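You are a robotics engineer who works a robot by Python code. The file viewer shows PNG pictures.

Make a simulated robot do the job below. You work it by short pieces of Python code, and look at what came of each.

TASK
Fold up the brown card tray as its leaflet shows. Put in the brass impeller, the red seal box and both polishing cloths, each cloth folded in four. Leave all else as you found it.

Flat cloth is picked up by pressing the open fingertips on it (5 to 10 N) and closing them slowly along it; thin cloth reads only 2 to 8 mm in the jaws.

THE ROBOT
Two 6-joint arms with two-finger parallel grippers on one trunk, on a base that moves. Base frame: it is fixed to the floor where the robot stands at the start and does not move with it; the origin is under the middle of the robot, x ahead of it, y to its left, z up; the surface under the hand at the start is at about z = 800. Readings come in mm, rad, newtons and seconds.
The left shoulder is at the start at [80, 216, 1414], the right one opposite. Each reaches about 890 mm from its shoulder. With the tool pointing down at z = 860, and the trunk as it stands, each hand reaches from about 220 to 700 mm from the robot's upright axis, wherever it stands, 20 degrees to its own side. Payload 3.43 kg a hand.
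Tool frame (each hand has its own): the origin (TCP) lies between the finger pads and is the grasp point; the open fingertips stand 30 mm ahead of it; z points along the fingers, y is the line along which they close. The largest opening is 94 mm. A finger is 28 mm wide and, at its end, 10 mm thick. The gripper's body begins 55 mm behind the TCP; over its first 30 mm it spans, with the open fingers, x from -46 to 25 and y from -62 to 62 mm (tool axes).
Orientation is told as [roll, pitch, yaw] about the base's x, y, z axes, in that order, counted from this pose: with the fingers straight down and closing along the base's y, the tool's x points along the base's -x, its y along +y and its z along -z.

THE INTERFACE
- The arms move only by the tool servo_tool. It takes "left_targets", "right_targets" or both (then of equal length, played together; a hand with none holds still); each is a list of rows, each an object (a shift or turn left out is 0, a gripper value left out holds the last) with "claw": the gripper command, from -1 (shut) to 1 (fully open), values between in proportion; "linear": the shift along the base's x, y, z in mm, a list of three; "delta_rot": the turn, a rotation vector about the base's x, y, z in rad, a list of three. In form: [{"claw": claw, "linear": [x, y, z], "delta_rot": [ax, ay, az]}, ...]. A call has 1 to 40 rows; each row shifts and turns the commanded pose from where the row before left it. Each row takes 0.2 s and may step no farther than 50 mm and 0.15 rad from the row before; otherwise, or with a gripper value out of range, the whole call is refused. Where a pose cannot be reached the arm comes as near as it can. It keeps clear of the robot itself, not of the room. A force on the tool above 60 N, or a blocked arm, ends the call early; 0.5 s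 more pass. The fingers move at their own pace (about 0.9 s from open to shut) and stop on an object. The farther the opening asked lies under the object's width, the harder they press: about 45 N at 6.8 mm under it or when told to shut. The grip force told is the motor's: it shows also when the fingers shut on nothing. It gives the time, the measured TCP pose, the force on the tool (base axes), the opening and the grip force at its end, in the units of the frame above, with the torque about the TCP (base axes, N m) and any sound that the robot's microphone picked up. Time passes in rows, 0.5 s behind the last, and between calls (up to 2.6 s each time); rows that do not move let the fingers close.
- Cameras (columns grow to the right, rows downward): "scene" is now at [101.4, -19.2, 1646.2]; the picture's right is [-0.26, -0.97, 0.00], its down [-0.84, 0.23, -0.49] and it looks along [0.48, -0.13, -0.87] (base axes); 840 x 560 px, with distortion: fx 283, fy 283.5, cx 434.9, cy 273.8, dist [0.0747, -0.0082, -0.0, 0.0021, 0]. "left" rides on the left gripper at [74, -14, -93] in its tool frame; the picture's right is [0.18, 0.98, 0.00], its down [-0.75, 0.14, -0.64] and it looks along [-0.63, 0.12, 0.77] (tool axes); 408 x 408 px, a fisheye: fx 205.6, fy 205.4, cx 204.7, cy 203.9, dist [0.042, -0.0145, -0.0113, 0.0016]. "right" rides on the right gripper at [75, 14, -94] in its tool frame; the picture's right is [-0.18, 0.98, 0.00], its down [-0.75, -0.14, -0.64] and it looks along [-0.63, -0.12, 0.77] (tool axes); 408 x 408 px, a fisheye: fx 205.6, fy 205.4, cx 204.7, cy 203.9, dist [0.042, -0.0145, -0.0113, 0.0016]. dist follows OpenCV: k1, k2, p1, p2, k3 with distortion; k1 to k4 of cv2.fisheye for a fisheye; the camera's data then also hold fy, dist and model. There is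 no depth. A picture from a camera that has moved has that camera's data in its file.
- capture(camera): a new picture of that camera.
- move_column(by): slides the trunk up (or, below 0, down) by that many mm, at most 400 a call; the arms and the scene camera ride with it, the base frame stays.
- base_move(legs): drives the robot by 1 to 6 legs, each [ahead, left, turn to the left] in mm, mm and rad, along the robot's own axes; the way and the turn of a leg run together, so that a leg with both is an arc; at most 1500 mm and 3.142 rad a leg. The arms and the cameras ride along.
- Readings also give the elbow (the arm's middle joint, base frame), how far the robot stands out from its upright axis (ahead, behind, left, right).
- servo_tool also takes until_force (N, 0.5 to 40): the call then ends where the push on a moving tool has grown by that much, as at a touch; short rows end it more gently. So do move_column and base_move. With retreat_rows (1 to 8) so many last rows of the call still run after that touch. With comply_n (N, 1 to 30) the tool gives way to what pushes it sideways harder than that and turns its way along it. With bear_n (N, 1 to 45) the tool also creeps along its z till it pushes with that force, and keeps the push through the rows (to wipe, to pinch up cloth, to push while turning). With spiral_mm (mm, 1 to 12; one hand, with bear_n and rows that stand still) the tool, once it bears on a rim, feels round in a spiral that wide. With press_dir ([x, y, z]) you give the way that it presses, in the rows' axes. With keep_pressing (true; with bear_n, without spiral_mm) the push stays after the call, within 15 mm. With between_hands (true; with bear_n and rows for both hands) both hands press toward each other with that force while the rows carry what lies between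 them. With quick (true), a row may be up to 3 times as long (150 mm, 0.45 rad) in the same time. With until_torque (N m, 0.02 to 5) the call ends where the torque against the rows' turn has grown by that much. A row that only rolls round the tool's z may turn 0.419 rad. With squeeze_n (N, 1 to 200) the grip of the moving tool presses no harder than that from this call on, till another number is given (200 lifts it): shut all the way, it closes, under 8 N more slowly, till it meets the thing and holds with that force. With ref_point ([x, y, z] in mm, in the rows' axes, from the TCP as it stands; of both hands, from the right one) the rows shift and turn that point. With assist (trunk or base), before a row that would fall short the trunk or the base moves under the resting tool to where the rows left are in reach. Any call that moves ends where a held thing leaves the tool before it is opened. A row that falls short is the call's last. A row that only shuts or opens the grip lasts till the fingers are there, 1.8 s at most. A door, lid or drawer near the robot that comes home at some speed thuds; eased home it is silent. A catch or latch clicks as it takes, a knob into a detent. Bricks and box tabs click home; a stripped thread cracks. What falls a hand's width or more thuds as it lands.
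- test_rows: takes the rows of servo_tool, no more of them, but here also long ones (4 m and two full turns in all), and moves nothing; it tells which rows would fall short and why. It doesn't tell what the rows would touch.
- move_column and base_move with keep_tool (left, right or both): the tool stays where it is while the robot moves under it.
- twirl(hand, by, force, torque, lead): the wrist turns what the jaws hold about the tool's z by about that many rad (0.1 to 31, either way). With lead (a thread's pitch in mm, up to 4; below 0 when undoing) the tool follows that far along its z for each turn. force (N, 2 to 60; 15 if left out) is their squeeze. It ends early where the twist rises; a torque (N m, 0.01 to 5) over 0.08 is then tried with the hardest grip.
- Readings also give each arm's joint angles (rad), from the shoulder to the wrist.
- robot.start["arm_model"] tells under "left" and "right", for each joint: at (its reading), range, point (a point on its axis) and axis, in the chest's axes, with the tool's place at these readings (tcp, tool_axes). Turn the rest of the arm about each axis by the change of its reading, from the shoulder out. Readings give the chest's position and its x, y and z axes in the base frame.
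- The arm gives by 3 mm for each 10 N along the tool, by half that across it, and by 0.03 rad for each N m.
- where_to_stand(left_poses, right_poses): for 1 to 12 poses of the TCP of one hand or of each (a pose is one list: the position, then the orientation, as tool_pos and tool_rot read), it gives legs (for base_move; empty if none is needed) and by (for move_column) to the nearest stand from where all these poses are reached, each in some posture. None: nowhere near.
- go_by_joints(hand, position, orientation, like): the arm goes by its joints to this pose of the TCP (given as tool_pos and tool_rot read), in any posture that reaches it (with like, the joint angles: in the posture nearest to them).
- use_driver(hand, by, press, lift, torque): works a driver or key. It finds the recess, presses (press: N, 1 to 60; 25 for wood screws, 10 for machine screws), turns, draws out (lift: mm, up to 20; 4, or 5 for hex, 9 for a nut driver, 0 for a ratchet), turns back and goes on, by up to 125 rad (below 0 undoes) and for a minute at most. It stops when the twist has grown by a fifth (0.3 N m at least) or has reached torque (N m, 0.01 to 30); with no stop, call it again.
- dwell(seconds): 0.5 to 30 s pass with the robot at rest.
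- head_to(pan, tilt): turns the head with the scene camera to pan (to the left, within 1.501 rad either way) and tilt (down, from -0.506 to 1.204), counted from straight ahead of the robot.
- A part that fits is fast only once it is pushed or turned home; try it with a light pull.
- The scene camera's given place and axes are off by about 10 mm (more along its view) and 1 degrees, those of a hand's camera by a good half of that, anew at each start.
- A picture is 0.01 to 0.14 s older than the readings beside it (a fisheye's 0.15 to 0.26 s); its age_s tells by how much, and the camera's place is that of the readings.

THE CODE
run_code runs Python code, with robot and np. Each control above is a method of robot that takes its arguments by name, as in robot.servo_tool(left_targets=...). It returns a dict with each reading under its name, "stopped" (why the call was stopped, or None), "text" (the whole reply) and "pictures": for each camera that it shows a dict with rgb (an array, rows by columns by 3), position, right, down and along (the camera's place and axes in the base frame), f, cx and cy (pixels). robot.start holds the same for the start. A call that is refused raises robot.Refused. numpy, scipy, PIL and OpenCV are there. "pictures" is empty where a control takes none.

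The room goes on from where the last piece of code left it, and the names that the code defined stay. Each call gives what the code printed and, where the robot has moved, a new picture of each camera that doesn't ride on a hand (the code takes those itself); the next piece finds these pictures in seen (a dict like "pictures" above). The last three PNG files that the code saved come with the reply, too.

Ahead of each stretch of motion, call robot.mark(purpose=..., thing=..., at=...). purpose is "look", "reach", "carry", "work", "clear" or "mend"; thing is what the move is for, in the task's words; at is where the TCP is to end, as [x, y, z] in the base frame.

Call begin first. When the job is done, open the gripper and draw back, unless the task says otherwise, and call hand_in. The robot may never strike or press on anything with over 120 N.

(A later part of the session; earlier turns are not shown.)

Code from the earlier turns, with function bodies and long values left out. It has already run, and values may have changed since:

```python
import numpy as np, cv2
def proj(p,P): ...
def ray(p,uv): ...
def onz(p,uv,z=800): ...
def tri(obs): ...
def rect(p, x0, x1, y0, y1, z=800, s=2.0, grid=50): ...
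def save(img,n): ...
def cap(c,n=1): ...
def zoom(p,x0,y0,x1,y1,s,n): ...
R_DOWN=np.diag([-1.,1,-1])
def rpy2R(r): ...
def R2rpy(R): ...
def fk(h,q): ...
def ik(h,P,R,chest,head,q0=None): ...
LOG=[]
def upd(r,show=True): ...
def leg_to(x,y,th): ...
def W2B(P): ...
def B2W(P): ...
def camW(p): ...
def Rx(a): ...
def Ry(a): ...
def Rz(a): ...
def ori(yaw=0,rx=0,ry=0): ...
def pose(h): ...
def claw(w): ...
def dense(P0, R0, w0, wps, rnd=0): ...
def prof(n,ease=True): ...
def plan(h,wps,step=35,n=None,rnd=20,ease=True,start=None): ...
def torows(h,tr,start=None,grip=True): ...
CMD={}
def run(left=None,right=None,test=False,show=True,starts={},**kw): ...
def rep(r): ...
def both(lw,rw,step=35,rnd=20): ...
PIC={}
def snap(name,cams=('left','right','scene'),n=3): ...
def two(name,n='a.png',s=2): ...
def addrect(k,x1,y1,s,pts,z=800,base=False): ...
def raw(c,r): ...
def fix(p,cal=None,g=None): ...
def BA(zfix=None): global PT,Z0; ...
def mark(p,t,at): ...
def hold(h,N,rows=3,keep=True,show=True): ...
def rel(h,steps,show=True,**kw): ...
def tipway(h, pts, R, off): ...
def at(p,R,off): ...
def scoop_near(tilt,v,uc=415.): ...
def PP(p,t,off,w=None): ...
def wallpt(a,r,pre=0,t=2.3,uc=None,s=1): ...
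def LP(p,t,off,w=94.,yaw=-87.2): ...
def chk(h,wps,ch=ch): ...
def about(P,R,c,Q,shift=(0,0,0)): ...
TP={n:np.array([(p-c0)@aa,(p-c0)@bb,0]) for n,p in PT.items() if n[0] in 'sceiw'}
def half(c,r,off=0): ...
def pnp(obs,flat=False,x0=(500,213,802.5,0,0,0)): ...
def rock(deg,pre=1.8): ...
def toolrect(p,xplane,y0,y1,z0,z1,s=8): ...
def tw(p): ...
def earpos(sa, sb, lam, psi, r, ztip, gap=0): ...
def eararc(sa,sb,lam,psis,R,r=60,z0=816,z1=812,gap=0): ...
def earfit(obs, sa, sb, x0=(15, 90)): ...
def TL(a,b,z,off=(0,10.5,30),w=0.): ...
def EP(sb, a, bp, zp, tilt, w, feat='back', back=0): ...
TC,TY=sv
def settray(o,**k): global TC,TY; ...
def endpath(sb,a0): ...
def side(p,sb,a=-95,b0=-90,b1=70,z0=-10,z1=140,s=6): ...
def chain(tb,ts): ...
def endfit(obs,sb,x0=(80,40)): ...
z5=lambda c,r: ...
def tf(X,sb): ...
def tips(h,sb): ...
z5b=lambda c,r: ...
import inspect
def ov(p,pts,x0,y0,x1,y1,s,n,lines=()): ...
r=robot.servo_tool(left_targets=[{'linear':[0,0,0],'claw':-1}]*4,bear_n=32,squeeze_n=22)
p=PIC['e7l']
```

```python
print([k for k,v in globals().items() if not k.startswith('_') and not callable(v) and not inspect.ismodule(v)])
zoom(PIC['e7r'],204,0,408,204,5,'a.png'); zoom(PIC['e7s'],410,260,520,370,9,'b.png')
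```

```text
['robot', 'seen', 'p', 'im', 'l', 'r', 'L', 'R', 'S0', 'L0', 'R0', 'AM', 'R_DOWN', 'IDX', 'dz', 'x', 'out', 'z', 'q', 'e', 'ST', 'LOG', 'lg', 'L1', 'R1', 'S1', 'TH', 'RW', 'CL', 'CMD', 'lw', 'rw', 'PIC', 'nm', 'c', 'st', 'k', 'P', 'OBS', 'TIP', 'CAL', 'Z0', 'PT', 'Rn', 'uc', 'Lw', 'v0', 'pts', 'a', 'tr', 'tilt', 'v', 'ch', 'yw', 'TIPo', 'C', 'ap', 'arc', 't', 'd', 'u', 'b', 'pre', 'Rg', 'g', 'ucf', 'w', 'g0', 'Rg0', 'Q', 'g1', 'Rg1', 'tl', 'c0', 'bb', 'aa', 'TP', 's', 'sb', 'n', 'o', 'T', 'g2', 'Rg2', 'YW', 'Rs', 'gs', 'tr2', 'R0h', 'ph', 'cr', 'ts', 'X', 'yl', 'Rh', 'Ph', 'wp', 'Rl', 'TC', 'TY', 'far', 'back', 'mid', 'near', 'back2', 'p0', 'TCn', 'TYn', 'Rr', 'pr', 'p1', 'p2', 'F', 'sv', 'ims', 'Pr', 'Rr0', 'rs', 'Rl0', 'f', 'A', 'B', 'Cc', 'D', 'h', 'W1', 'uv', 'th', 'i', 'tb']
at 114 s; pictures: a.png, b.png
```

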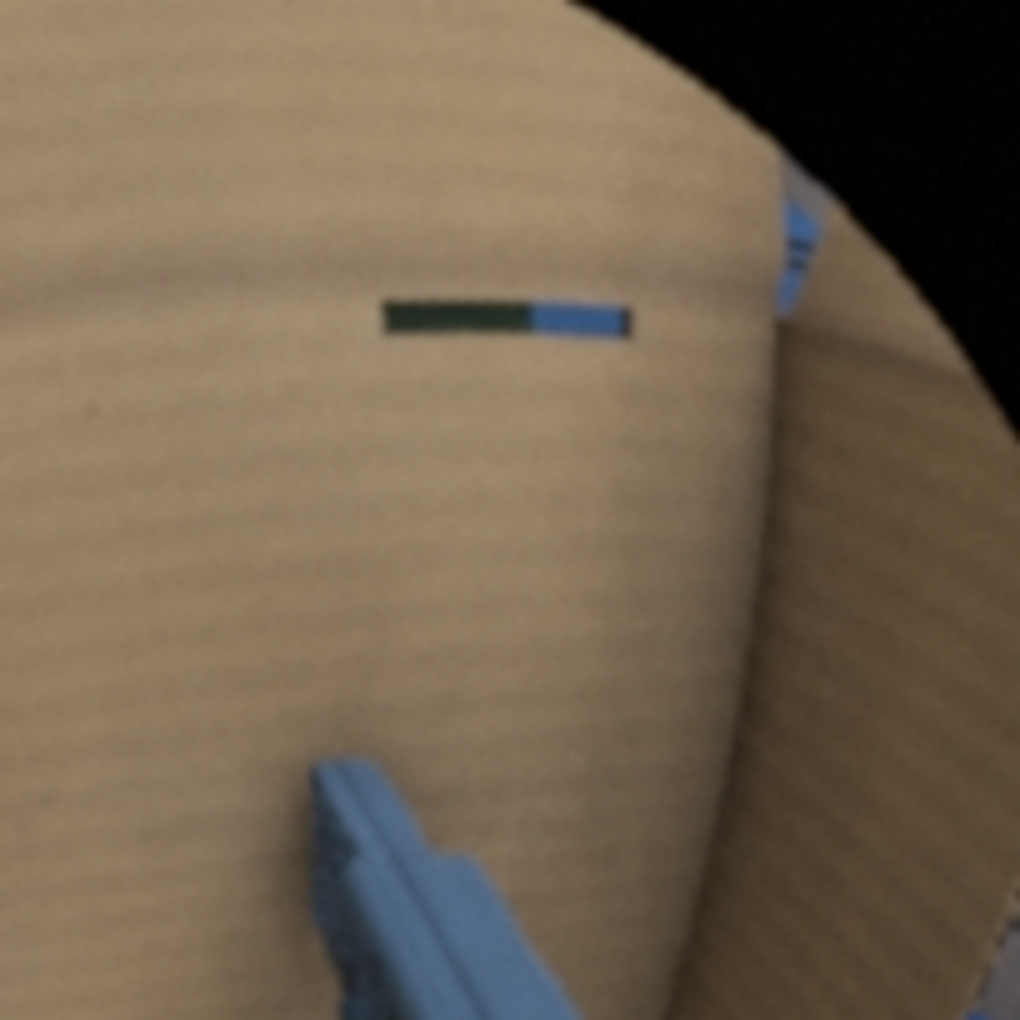

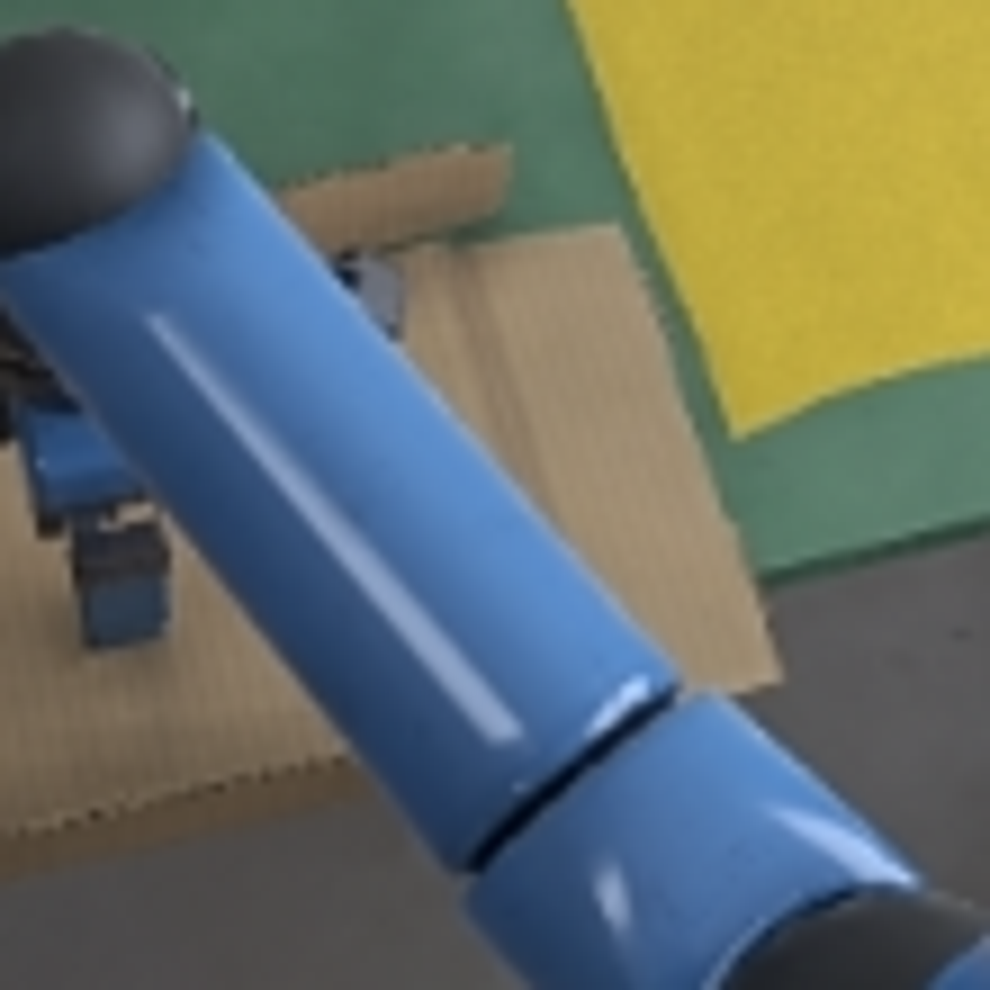

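```python
print(TP)
q=fix(PIC['e7r'])
z5=lambda x,y:np.array([204+(x+.5)/5-.5,(y+.5)/5-.5])
tl_=lambda X:Rz(-TY)@(np.ravel(X)-TC)
for xy in [(795,318),(810,260),(830,205),(783,160),(778,315),(385,318),(630,322)]:
    print(xy,tl_(onz(q,z5(*xy),803)).round(1))
zoom(PIC['e7r'],0,0,204,204,5,'a.png')
im=rect(PIC['e7s'],250,650,-150,400,802.5,2.2); save(im,'b.png')
print(rect(PIC[[k for k in PIC if k.endswith('s')][0]],250,900,-700,600,802.5,1).shape,[k for k in PIC if k.endswith('s')][:3])
save(rect(PIC[[k for k in PIC if k.endswith('s')][0]],250,1000,-700,600,802.5,1),'c.png')
```

```text
{'cLF': array([ 98.9, 141.4,   0. ]), 'cLN': array([-98.9, 141.4,   0. ]), 'cRF': array([  98.9, -141.4,    0. ]), 'cRN': array([ -98.9, -141.4,    0. ]), 'eLF1': array([142.28, 234.01,   0.  ]), 'eLF2': array([153.87, 208.08,   0.  ]), 'eLN1': array([-142.21,  233.35,    0.  ]), 'eLN2': array([-153.5 ,  208.75,    0.  ]), 'eRF1': array([ 141.77, -233.68,    0.  ]), 'eRF2': array([ 155.71, -209.14,    0.  ]), 'iLF': array([ 91.5, 275.6,   0. ]), 'iLN': array([-91.5, 275.6,   0. ]), 'iRF': array([  91.5, -275.6,    0. ]), 'iRN': array([ -91.5, -275.6,    0. ]), 'sLF1': array([ 70.2, 137.4,   0. ]), 'sLF2': array([ 33.3, 137.4,   0. ]), 'sLN1': array([-33.3, 137.4,   0. ]), 'sLN2': array([-70.2, 137.4,   0. ]), 'sRF1': array([  70.2, -137.4,    0. ]), 'sRF2': array([  33.3, -137.4,    0. ]), 'sRN1': array([ -33.3, -137.4,    0. ]), 'sRN2': array([ -70.2, -137.4,    0. ]), 'wLF': array([159.08, 141.9 ,   0.  ]), 'wLN': array([-159.35,  140.46,    0.  ]), 'wRF': array([ 159.81, -141.36,    0.  ]), 'wRN': array([-159.61, -140.9 ,    0.  ])}
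(795, 318) [ -99.9 -141.8    0.5]
(810, 260) [-103.3 -151.6    0.5]
(830, 205) [-108.4 -161.6    0.5]
(783, 160) [ -99.2 -166.9    0.5]
(778, 315) [ -96.5 -141.8    0.5]
(385, 318) [ -33.2 -137.8    0.5]
(630, 322) [ -69.5 -138.     0.5]
(650, 1300, 3) ['0s', '1s', '2s']
at 114 s; pictures: a.png, b.png, c.png
```

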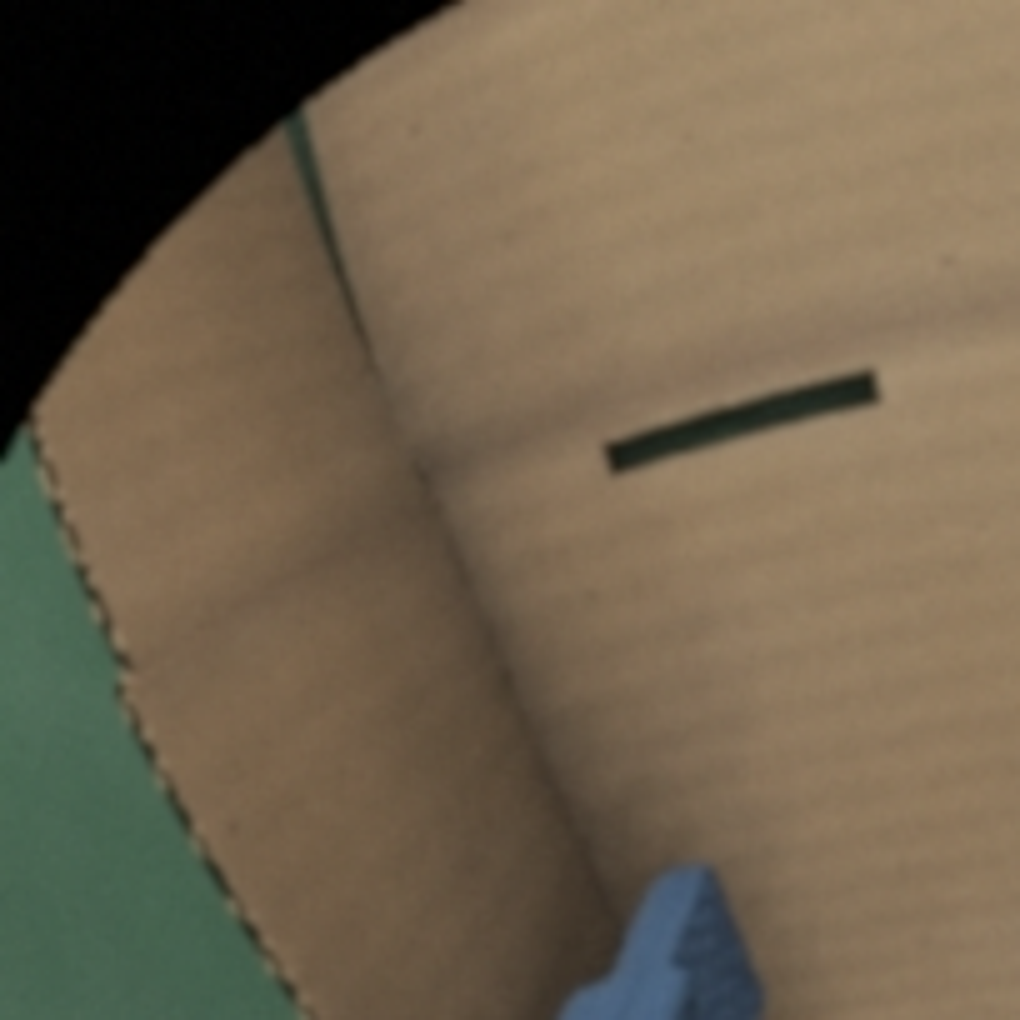

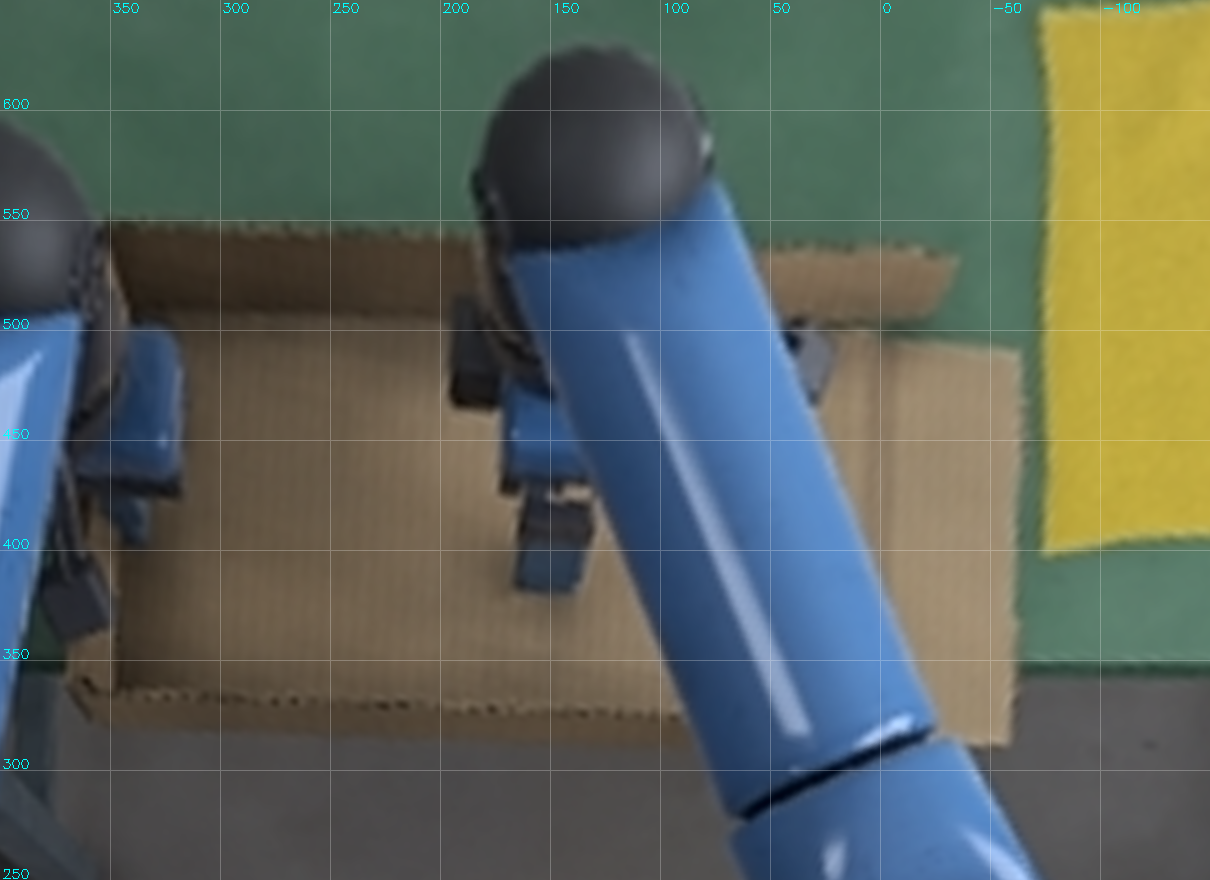

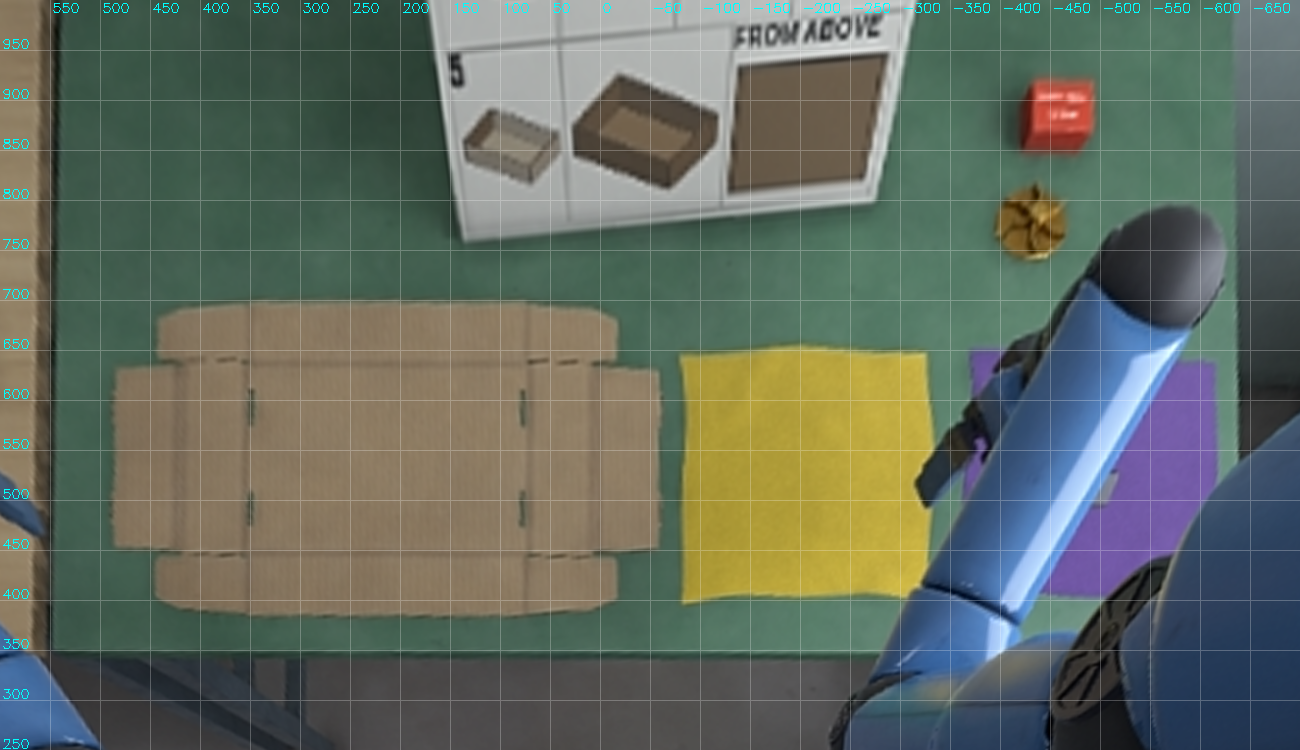

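```python
Pl,Rl=pose('left'); Pr,Rr=pose('right')
RhL=Rz(TY-90)@R_DOWN; RhR=Rz(TY+90)@R_DOWN
Ph=tw((27,62,0))*[1,1,0]
sl=(Pl+[1.5,0,-11.5],Rl,13.5); sr=(Pr+[1.5,0,-13],Rr,94)
Rl0=Rz(TY)@R_DOWN
l1=[(Pl,Rl0,36),(Pl+[0,0,6],Rl0,36)]
l2=plan('left',[(Pl+[0,-2,82],Rl0,36),((Pl+Ph)/2*[1,1,0]+[0,0,920],Rz(TY-50)@R_DOWN,70),(Ph+[0,0,905],RhL,94),(Ph+[0,0,834],RhL,94)],step=40,start=l1[-1],rnd=15)
e0=earpos(1,-1,0,-16,60,816)
r1=[(Pr+[0,0,-2],RhR,94),(Pr+[0,0,6],RhR,80)]
r2=plan('right',[(Pr+[5,-12,85],RhR,30),(e0*[1,1,0]+[0,0,918],RhR,0),(e0,RhR,0)],n=len(l2),start=r1[-1],rnd=20)
trl,trr=l1+l2,r1+r2
print(len(trl),e0)
for x,y in zip(trl,trr): print(x[0].round(),round(x[2]),y[0].round(),round(y[2]),round(np.linalg.norm((x[0]-y[0])[:2])))
print(run(left=trl,right=trr,starts={'left':sl,'right':sr},test=True))
far=eararc(1,-1,0,[-8,8,22,40,58,77,96,116,134,150,160,165,165,152,132,110,88,64],RhR)
nearr=eararc(-1,-1,0,[-36,-22,-6,10,24,40,58,77,96,116,134,150,160,165,165,152,132,110,88,64],RhR)
print([ (Rz(-TY)@(x[0]-TC)).round() for x in far]); print([ (Rz(-TY)@(x[0]-TC)).round() for x in nearr])
```

```text
19 [551.28   5.34 846.  ]
[433. 345. 835.] 36 [453. 144. 831.] 94 202
[433. 345. 841.] 36 [453. 144. 839.] 80 202
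[433. 344. 859.] 36 [453. 142. 848.] 74 203
[433. 343. 891.] 36 [454. 140. 864.] 64 205
[433. 341. 917.] 38 [455. 137. 883.] 52 205
[435. 335. 917.] 43 [457. 134. 903.] 39 202
[437. 329. 918.] 48 [461. 127. 917.] 29 204
[439. 324. 918.] 53 [472. 112. 918.] 25 215
[441. 318. 919.] 59 [484.  96. 918.] 21 226
[443. 312. 919.] 64 [496.  80. 918.] 18 239
[445. 307. 920.] 69 [508.  64. 918.] 14 251
[447. 300. 918.] 74 [520.  48. 918.] 10 262
[450. 292. 915.] 78 [532.  32. 918.] 6 273
[452. 285. 912.] 83 [544.  16. 918.] 2 284
[454. 277. 909.] 87 [551.   6. 910.] 0 288
[457. 270. 906.] 92 [551.   5. 891.] 0 281
[458. 266. 884.] 94 [551.   5. 871.] 0 277
[458. 266. 852.] 94 [551.   5. 855.] 0 277
[458. 266. 834.] 94 [551.   5. 846.] 0 277
every row is in reach
[array([ 124., -198.,   44.]), array([ 107., -203.,   44.]), array([  94., -205.,   44.]), array([  76., -201.,   44.]), array([  58., -191.,   44.]), array([  44., -173.,   44.]), array([  37., -152.,   43.]), array([  35., -133.,   42.]), array([  40., -115.,   41.]), array([  50., -100.,   40.]), array([ 59., -92.,  40.]), array([ 64., -88.,  40.]), array([ 64., -88.,  40.]), array([ 52., -98.,  40.]), array([  39., -117.,   41.]), array([  35., -139.,   42.]), array([  39., -159.,   44.]), array([  53., -186.,   44.])]
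[array([-151., -177.,   44.]), array([-139., -190.,   44.]), array([-122., -199.,   44.]), array([-106., -204.,   44.]), array([ -92., -204.,   44.]), array([ -76., -201.,   44.]), array([ -58., -191.,   44.]), array([ -44., -173.,   44.]), array([ -37., -152.,   43.]), array([ -35., -133.,   42.]), array([ -40., -115.,   41.]), array([ -50., -100.,   40.]), array([-59., -92.,  40.]), array([-64., -88.,  40.]), array([-64., -88.,  40.]), array([-52., -98.,  40.]), array([ -39., -117.,   41.]), array([ -35., -139.,   42.]), array([ -39., -159.,   44.]), array([ -53., -186.,   44.])]
at 114 s; pictures: scene
```

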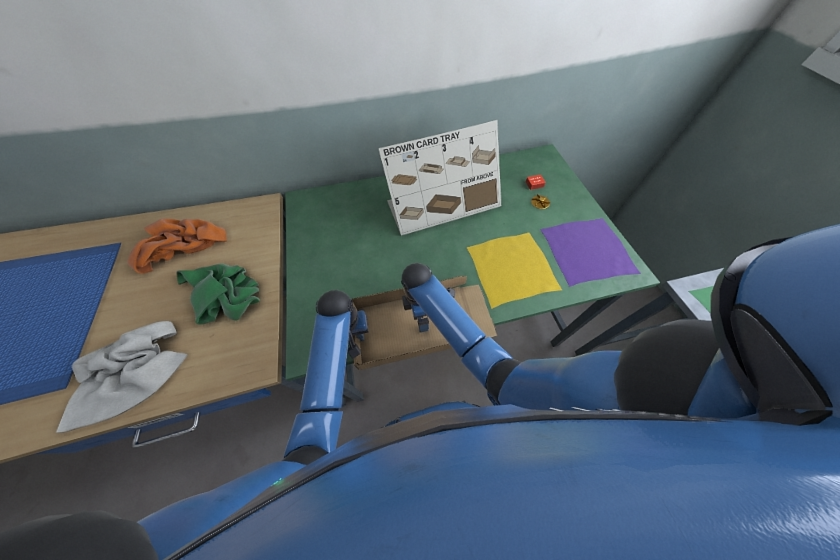

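```python
trr=[(p,R,(w if w>45 else 0.)) for p,R,w in trr]
mark('reach','brown card tray: hold its floor and reach the far right ear',e0)
r=run(left=trl,right=trr,starts={'left':sl,'right':sr})
r=hold('left',28,rows=3)
snap('f1'); two('f1'); zoom(PIC['f1s'],320,230,540,400,5,'b.png')
```

```text
t 118.0 stopped: None | left joints allow a turn about the tool's z of: [1.745, -4.189] / right joints allow a turn about the tool's z of: [4.363, -1.396] / stops so far: 1, the hardest at 60 N
   left [458.4 267.1 833.6] yaw,ry,rx [-92.9  -0.2   1. ] F [-0.8 -0.2  2.1] T [-0.04 -0.27  0.2 ] w 91.3 0.0
   right [549.4   4.6 844.2] yaw,ry,rx [87.   0.2 -0.3] F [-0.9 -0.8  0.2] T [ 0.34 -0.05 -0.09] w 17.8 0.0
t 118.9 stopped: None | left_mean force: [-1.21, 3.44, 19.01] / left_still pressing with: 28 / right_mean force: [-0.71, 0.6, 0.24] / left joints allow a turn about the tool's z of: [1.745, -4.189] / stops so far: 1, the hardest at 60 N
   left [458.3 267.2 833.2] yaw,ry,rx [-92.9  -0.1   0.6] F [-3.   3.9 27. ] T [-0.2  -0.04  0.2 ] w 93.9 0.0
   right [547.1   4.8 845.5] yaw,ry,rx [87.   0.  -0.2] F [-0.2  1.4  0. ] T [-0.    0.17 -0.15] w 0.0 32.8
at 119 s; pictures: scene, a.png, b.png
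```

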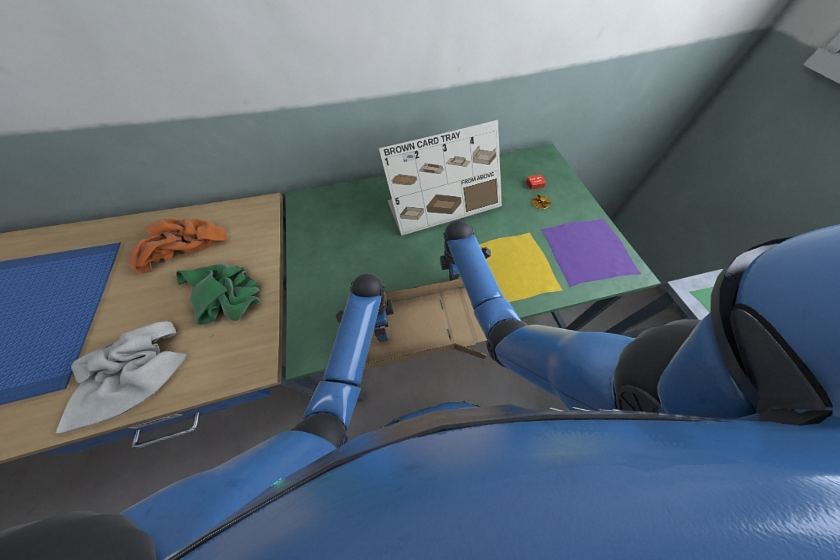

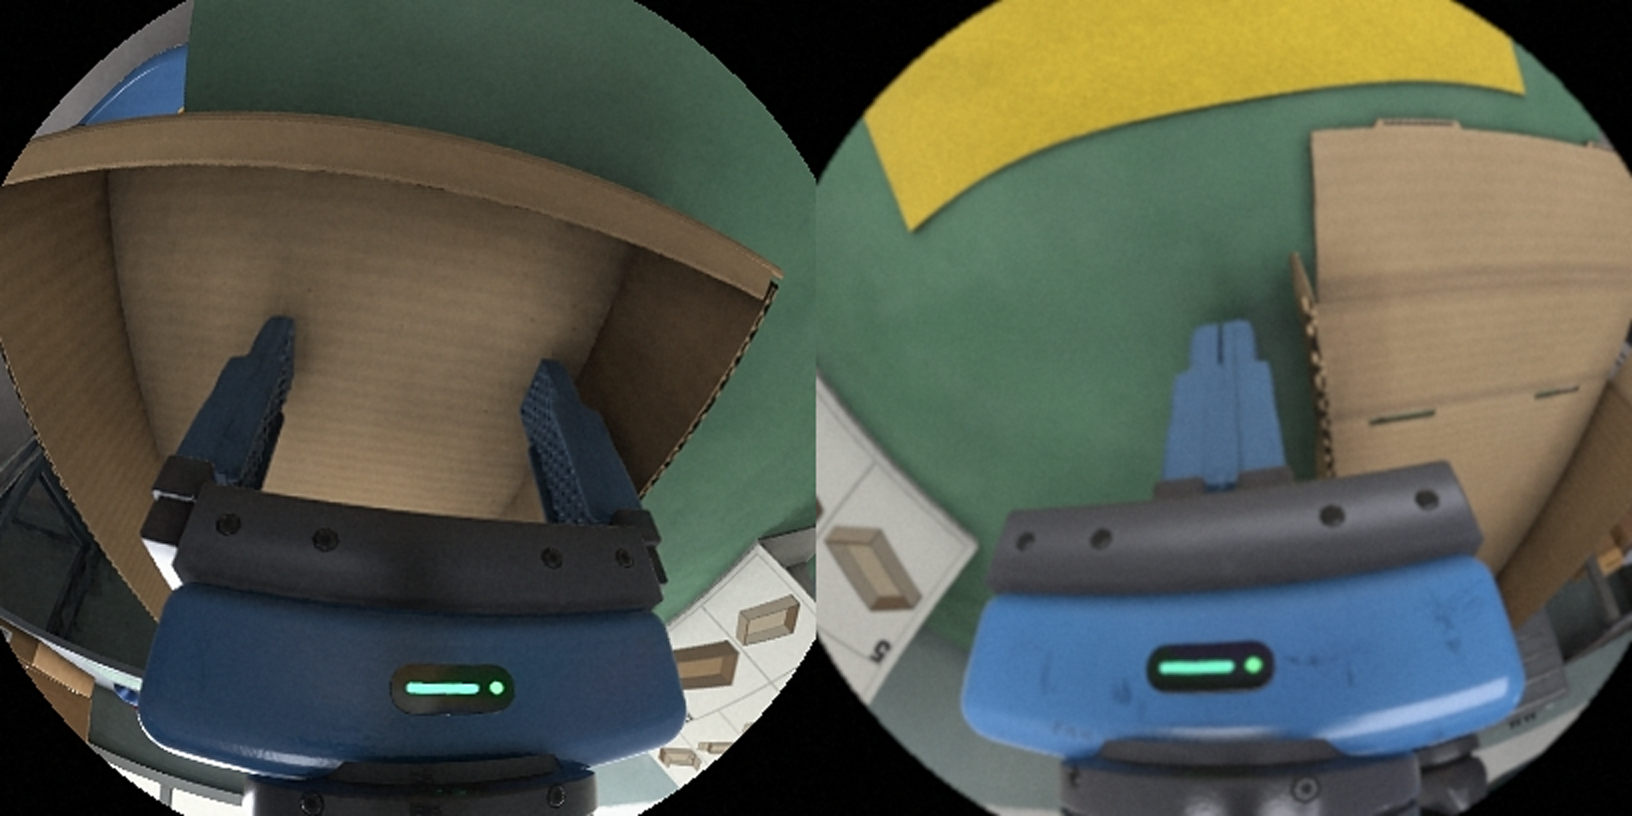

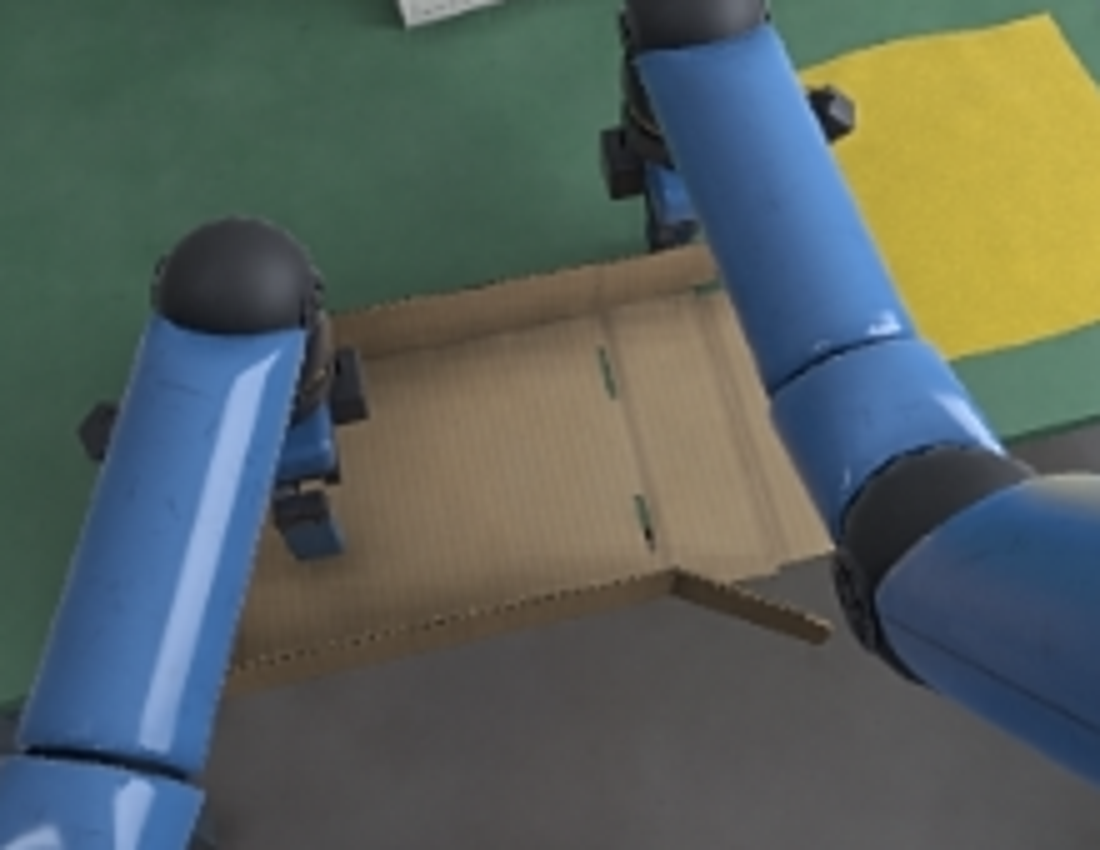

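```python
zs=lambda x,y:np.array([320+(x+.5)/5-.5,230+(y+.5)/5-.5])
A_=tl_(onz(PIC['f1s'],zs(678,572),862)); B_=tl_(onz(PIC['f1s'],zs(828,625),855)); print(A_,B_,np.degrees(np.arctan2(A_[0]-B_[0],A_[1]-B_[1])))
obs=[('f1r','iRF',half(1311,132,816)),('f1r','sRF1',half(1370,422,816)),('f1r','sRF2',half(1434,413,816)),('f1r','sRN1',half(1536,397,816)),('f1r','sRN2',half(1577,389,816))]
pnp(obs,flat=True,x0=(TC[0],TC[1],802.5,TY,0,0))
for k,n,uv in obs: print(n,(proj(fix(PIC[k]),tw(TP[n]))[0]-uv).round(1))
def TZ(a,b,z): return tw((a,b,0))*[1,1,0]+[0,0,z]
far=eararc(1,-1,0,[-6,8,22,40,58,77,96,116,134,150,160,165,165,152,132,110,88,64],RhR)
e1=earpos(-1,-1,0,-48,58,816); print(tl_(e1))
go=plan('right',[(TZ(30,-232,850),RhR,0),(TZ(-60,-262,852),RhR,0),(TZ(-150,-256,852),RhR,0),(TZ(-190,-215,850),RhR,0),(e1,RhR,0)],step=42,start=far[-1],rnd=20)
over=plan('right',[(TZ(45,-195,880),RhR,0),(TZ(10,-200,915),RhR,0),(e1*[1,1,0]+[0,0,915],RhR,0),(e1,RhR,0)],step=42,start=far[-1],rnd=20)
nearr=eararc(-1,-1,0,[-36,-22,-6,10,24,40,58,77,96,116,134,150,160,165,165,152,132,110,88,64],RhR)
print(len(go),len(over))
print(run(right=far+go,test=True,starts={'right':CMD['right']})); print(run(right=far+over,test=True,starts={'right':CMD['right']}))
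```

```text
[-117.5  -132.06   59.5 ] [-160.88 -206.23   52.5 ] 30.32241092208059
tray [426.45 211.23 802.4   -3.41  -0.     0.  ] rms 0.44
iRF [-7.3 -6.3]
sRF1 [-3.1 -2.4]
sRF2 [-1.5 -3.1]
sRN1 [-1.1 -3.6]
sRN2 [ 1.  -3.6]
[-155.73 -164.3    43.5 ]
10 9
every row is in reach
every row is in reach
at 119 s; pictures: scene
```

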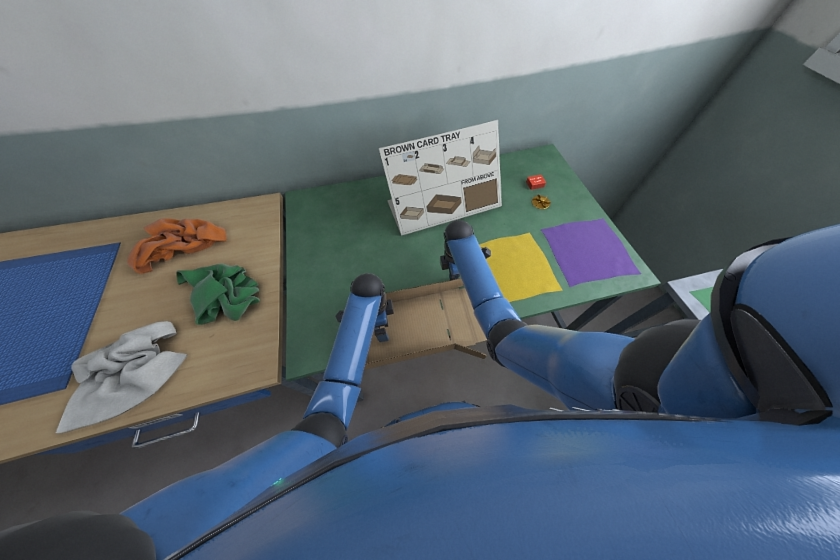

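```python
settray(obs)
L=[(tw((-93,136,64.5)),tw((93,136,64.5))),(tw((-93,144.3,63)),tw((93,144.3,63))),(tw((96,-141,0)),tw((96,141,0))),(tw((-96,-141,0)),tw((-96,141,0))),(tw((98.3,-141,60)),tw((98.3,141,60))),(tw((-98.3,-141,60)),tw((-98.3,141,60)))]
ov(PIC['f1l'],[],0,0,408,300,3,'c.png',L)
RhR=Rz(TY+90)@R_DOWN
far=eararc(1,-1,0,[-6,8,22,40,58,77,96,116,134,150,160,165,165,152,132,110,88,64],RhR)
e1=earpos(-1,-1,0,-48,58,816)
over=plan('right',[(TZ(45,-195,880),RhR,0),(TZ(10,-200,915),RhR,0),(e1*[1,1,0]+[0,0,915],RhR,0),(e1,RhR,0)],step=42,start=far[-1],rnd=20)
print([tl_(x[0]).round() for x in over])
```

```text
tray [426.45 211.23 802.4   -3.41  -0.     0.  ] rms 0.44
[array([  49., -191.,   62.]), array([  32., -197.,   90.]), array([  -1., -198.,  112.]), array([ -43., -188.,  113.]), array([ -86., -179.,  113.]), array([-128., -170.,  113.]), array([-156., -164.,   98.]), array([-156., -164.,   63.]), array([-156., -164.,   44.])]
at 119 s; pictures: c.png
```

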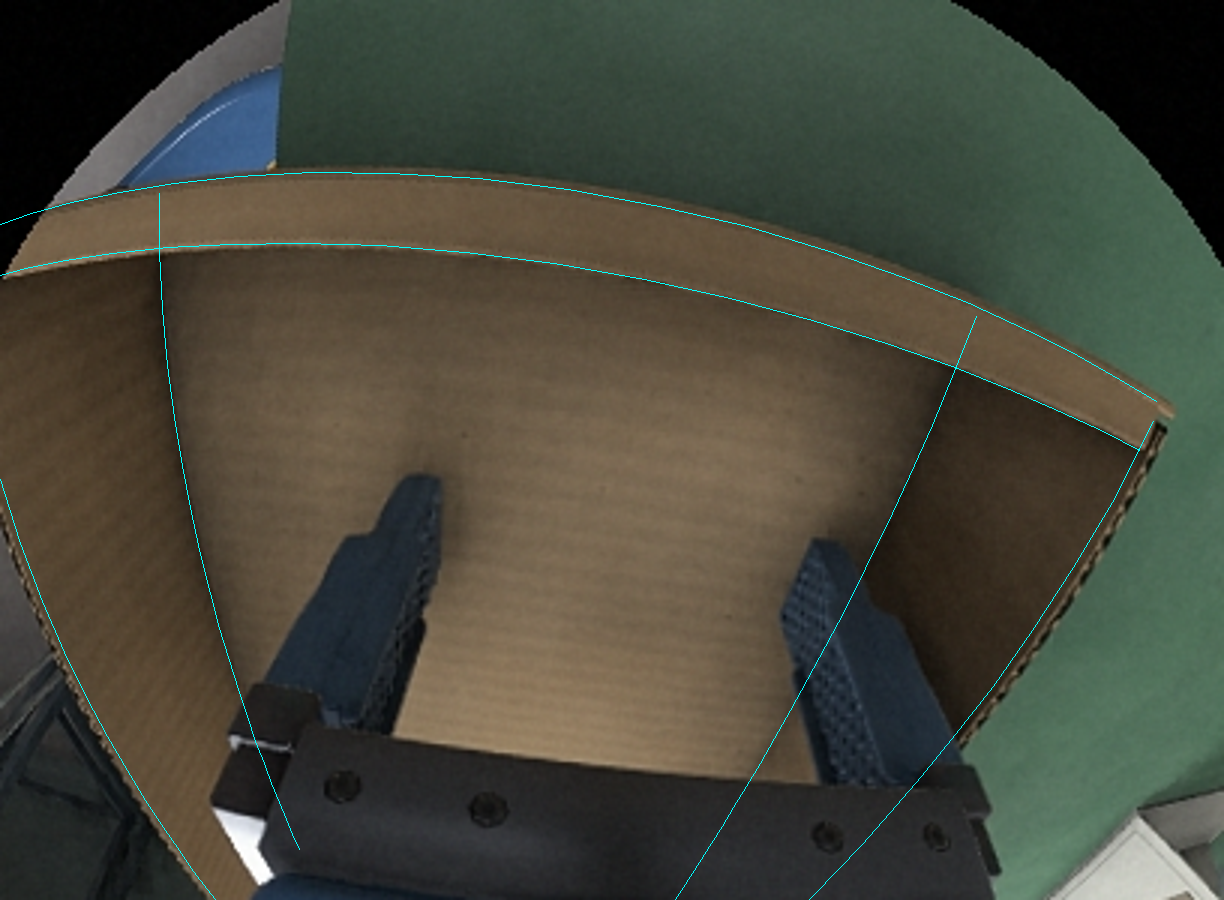

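```python
mark('work','brown card tray: fold the far right ear in',far[-1][0])
r=run(right=far)
snap('f2',cams=('right',),n=2)
mark('reach','brown card tray: near right ear',e1)
r=run(right=over,starts={'right':CMD['right']})
snap('f3'); 
im=np.hstack([PIC['f2r']['rgb'],PIC['f3r']['rgb']]); save(cv2.resize(im,None,fx=2,fy=2,interpolation=cv2.INTER_CUBIC),'a.png'); zoom(PIC['f3s'],320,230,540,400,5,'b.png')
```

```text
t 123.5 stopped: None | left_still pressing with: 28 / right joints allow a turn about the tool's z of: [4.363, -1.571] / stops so far: 1, the hardest at 60 N
   left [458.4 267.3 833.2] yaw,ry,rx [-92.9  -0.1   0.6] F [-3.9  4.5 28.6] T [-0.19  0.04  0.21] w 93.9 0.0
   right [470.2  22.1 845.4] yaw,ry,rx [86.5 -0.2  0.2] F [ 1.1 -0.4  0.7] T [ 0.47  0.54 -0.07] w 0.0 32.2
t 126.1 stopped: None | left_still pressing with: 28 / right joints allow a turn about the tool's z of: [4.189, -1.745] / stops so far: 1, the hardest at 60 N
   left [458.5 267.2 833.2] yaw,ry,rx [-92.9  -0.1   0.6] F [-3.4  4.4 28.2] T [-0.17  0.04  0.22] w 93.9 0.1
   right [263.4  56.1 845.4] yaw,ry,rx [86.5 -0.1  0.2] F [ 0.8 -0.2  1.7] T [0.23 0.04 0.25] w 0.0 33.2
at 126 s; pictures: scene, a.png, b.png
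```

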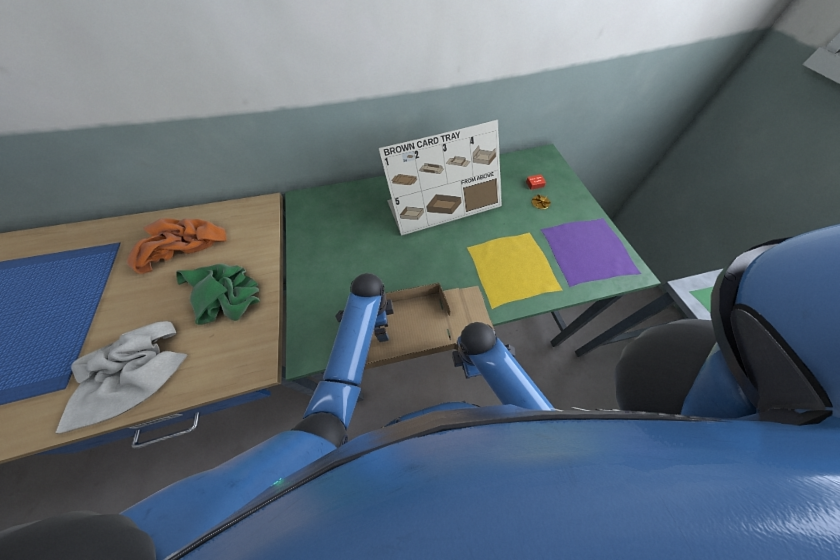

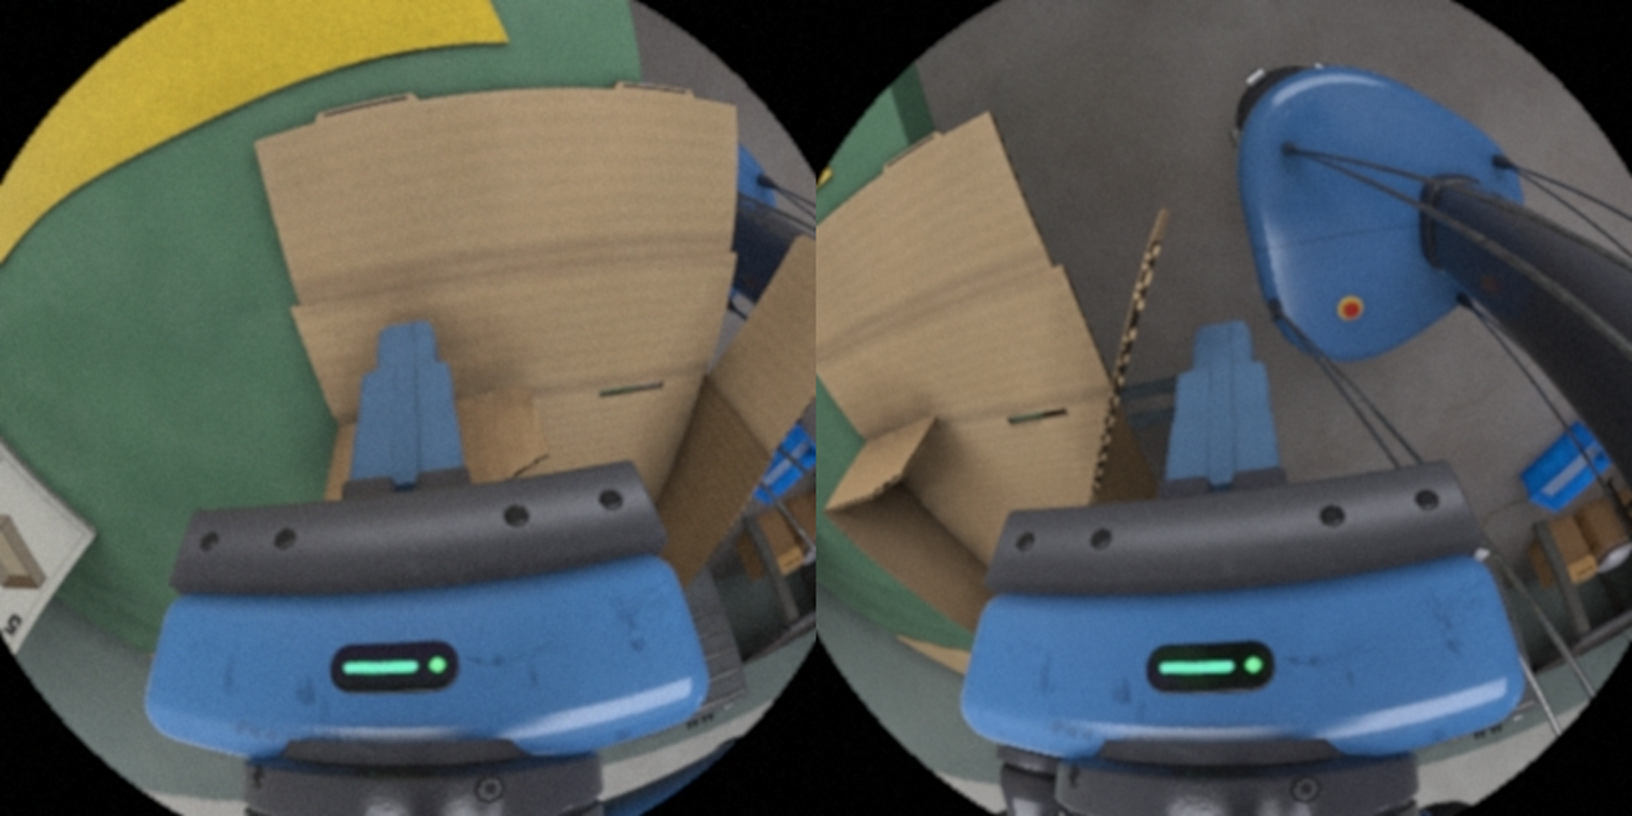

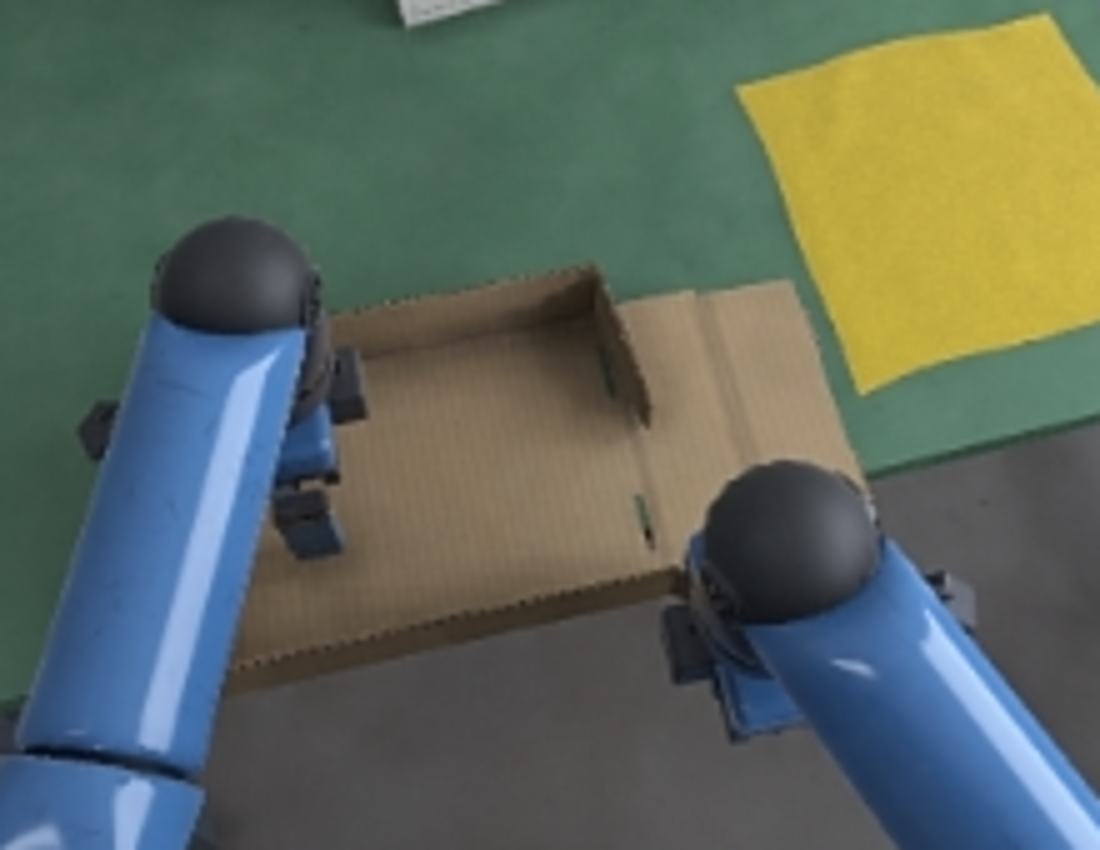

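```python
nearr=eararc(-1,-1,0,[-34,-18,-2,14,34,56,77,96,116,134,150,160,165,165,152,132,110,88,64],RhR)
mark('work','brown card tray: fold the near right ear in',nearr[-1][0])
print(run(right=nearr,test=True,starts={'right':CMD['right']}))
r=run(right=nearr,starts={'right':CMD['right']})
snap('f4'); two('f4'); zoom(PIC['f4s'],320,230,540,400,5,'b.png')
```

```text
every row is in reach
t 130.5 stopped: None | left_still pressing with: 28 / right joints allow a turn about the tool's z of: [4.363, -1.571] / stops so far: 1, the hardest at 60 N
   left [458.5 267.2 833.2] yaw,ry,rx [-92.9  -0.1   0.6] F [-4.3  3.8 28.7] T [-0.22  0.01  0.19] w 93.9 0.1
   right [364.2  28.6 846.4] yaw,ry,rx [86.6 -0.1  0.2] F [ 1.6 -0.2 -0.6] T [ 0.47  0.47 -0.05] w 0.0 33.2
at 130 s; pictures: scene, a.png, b.png
```

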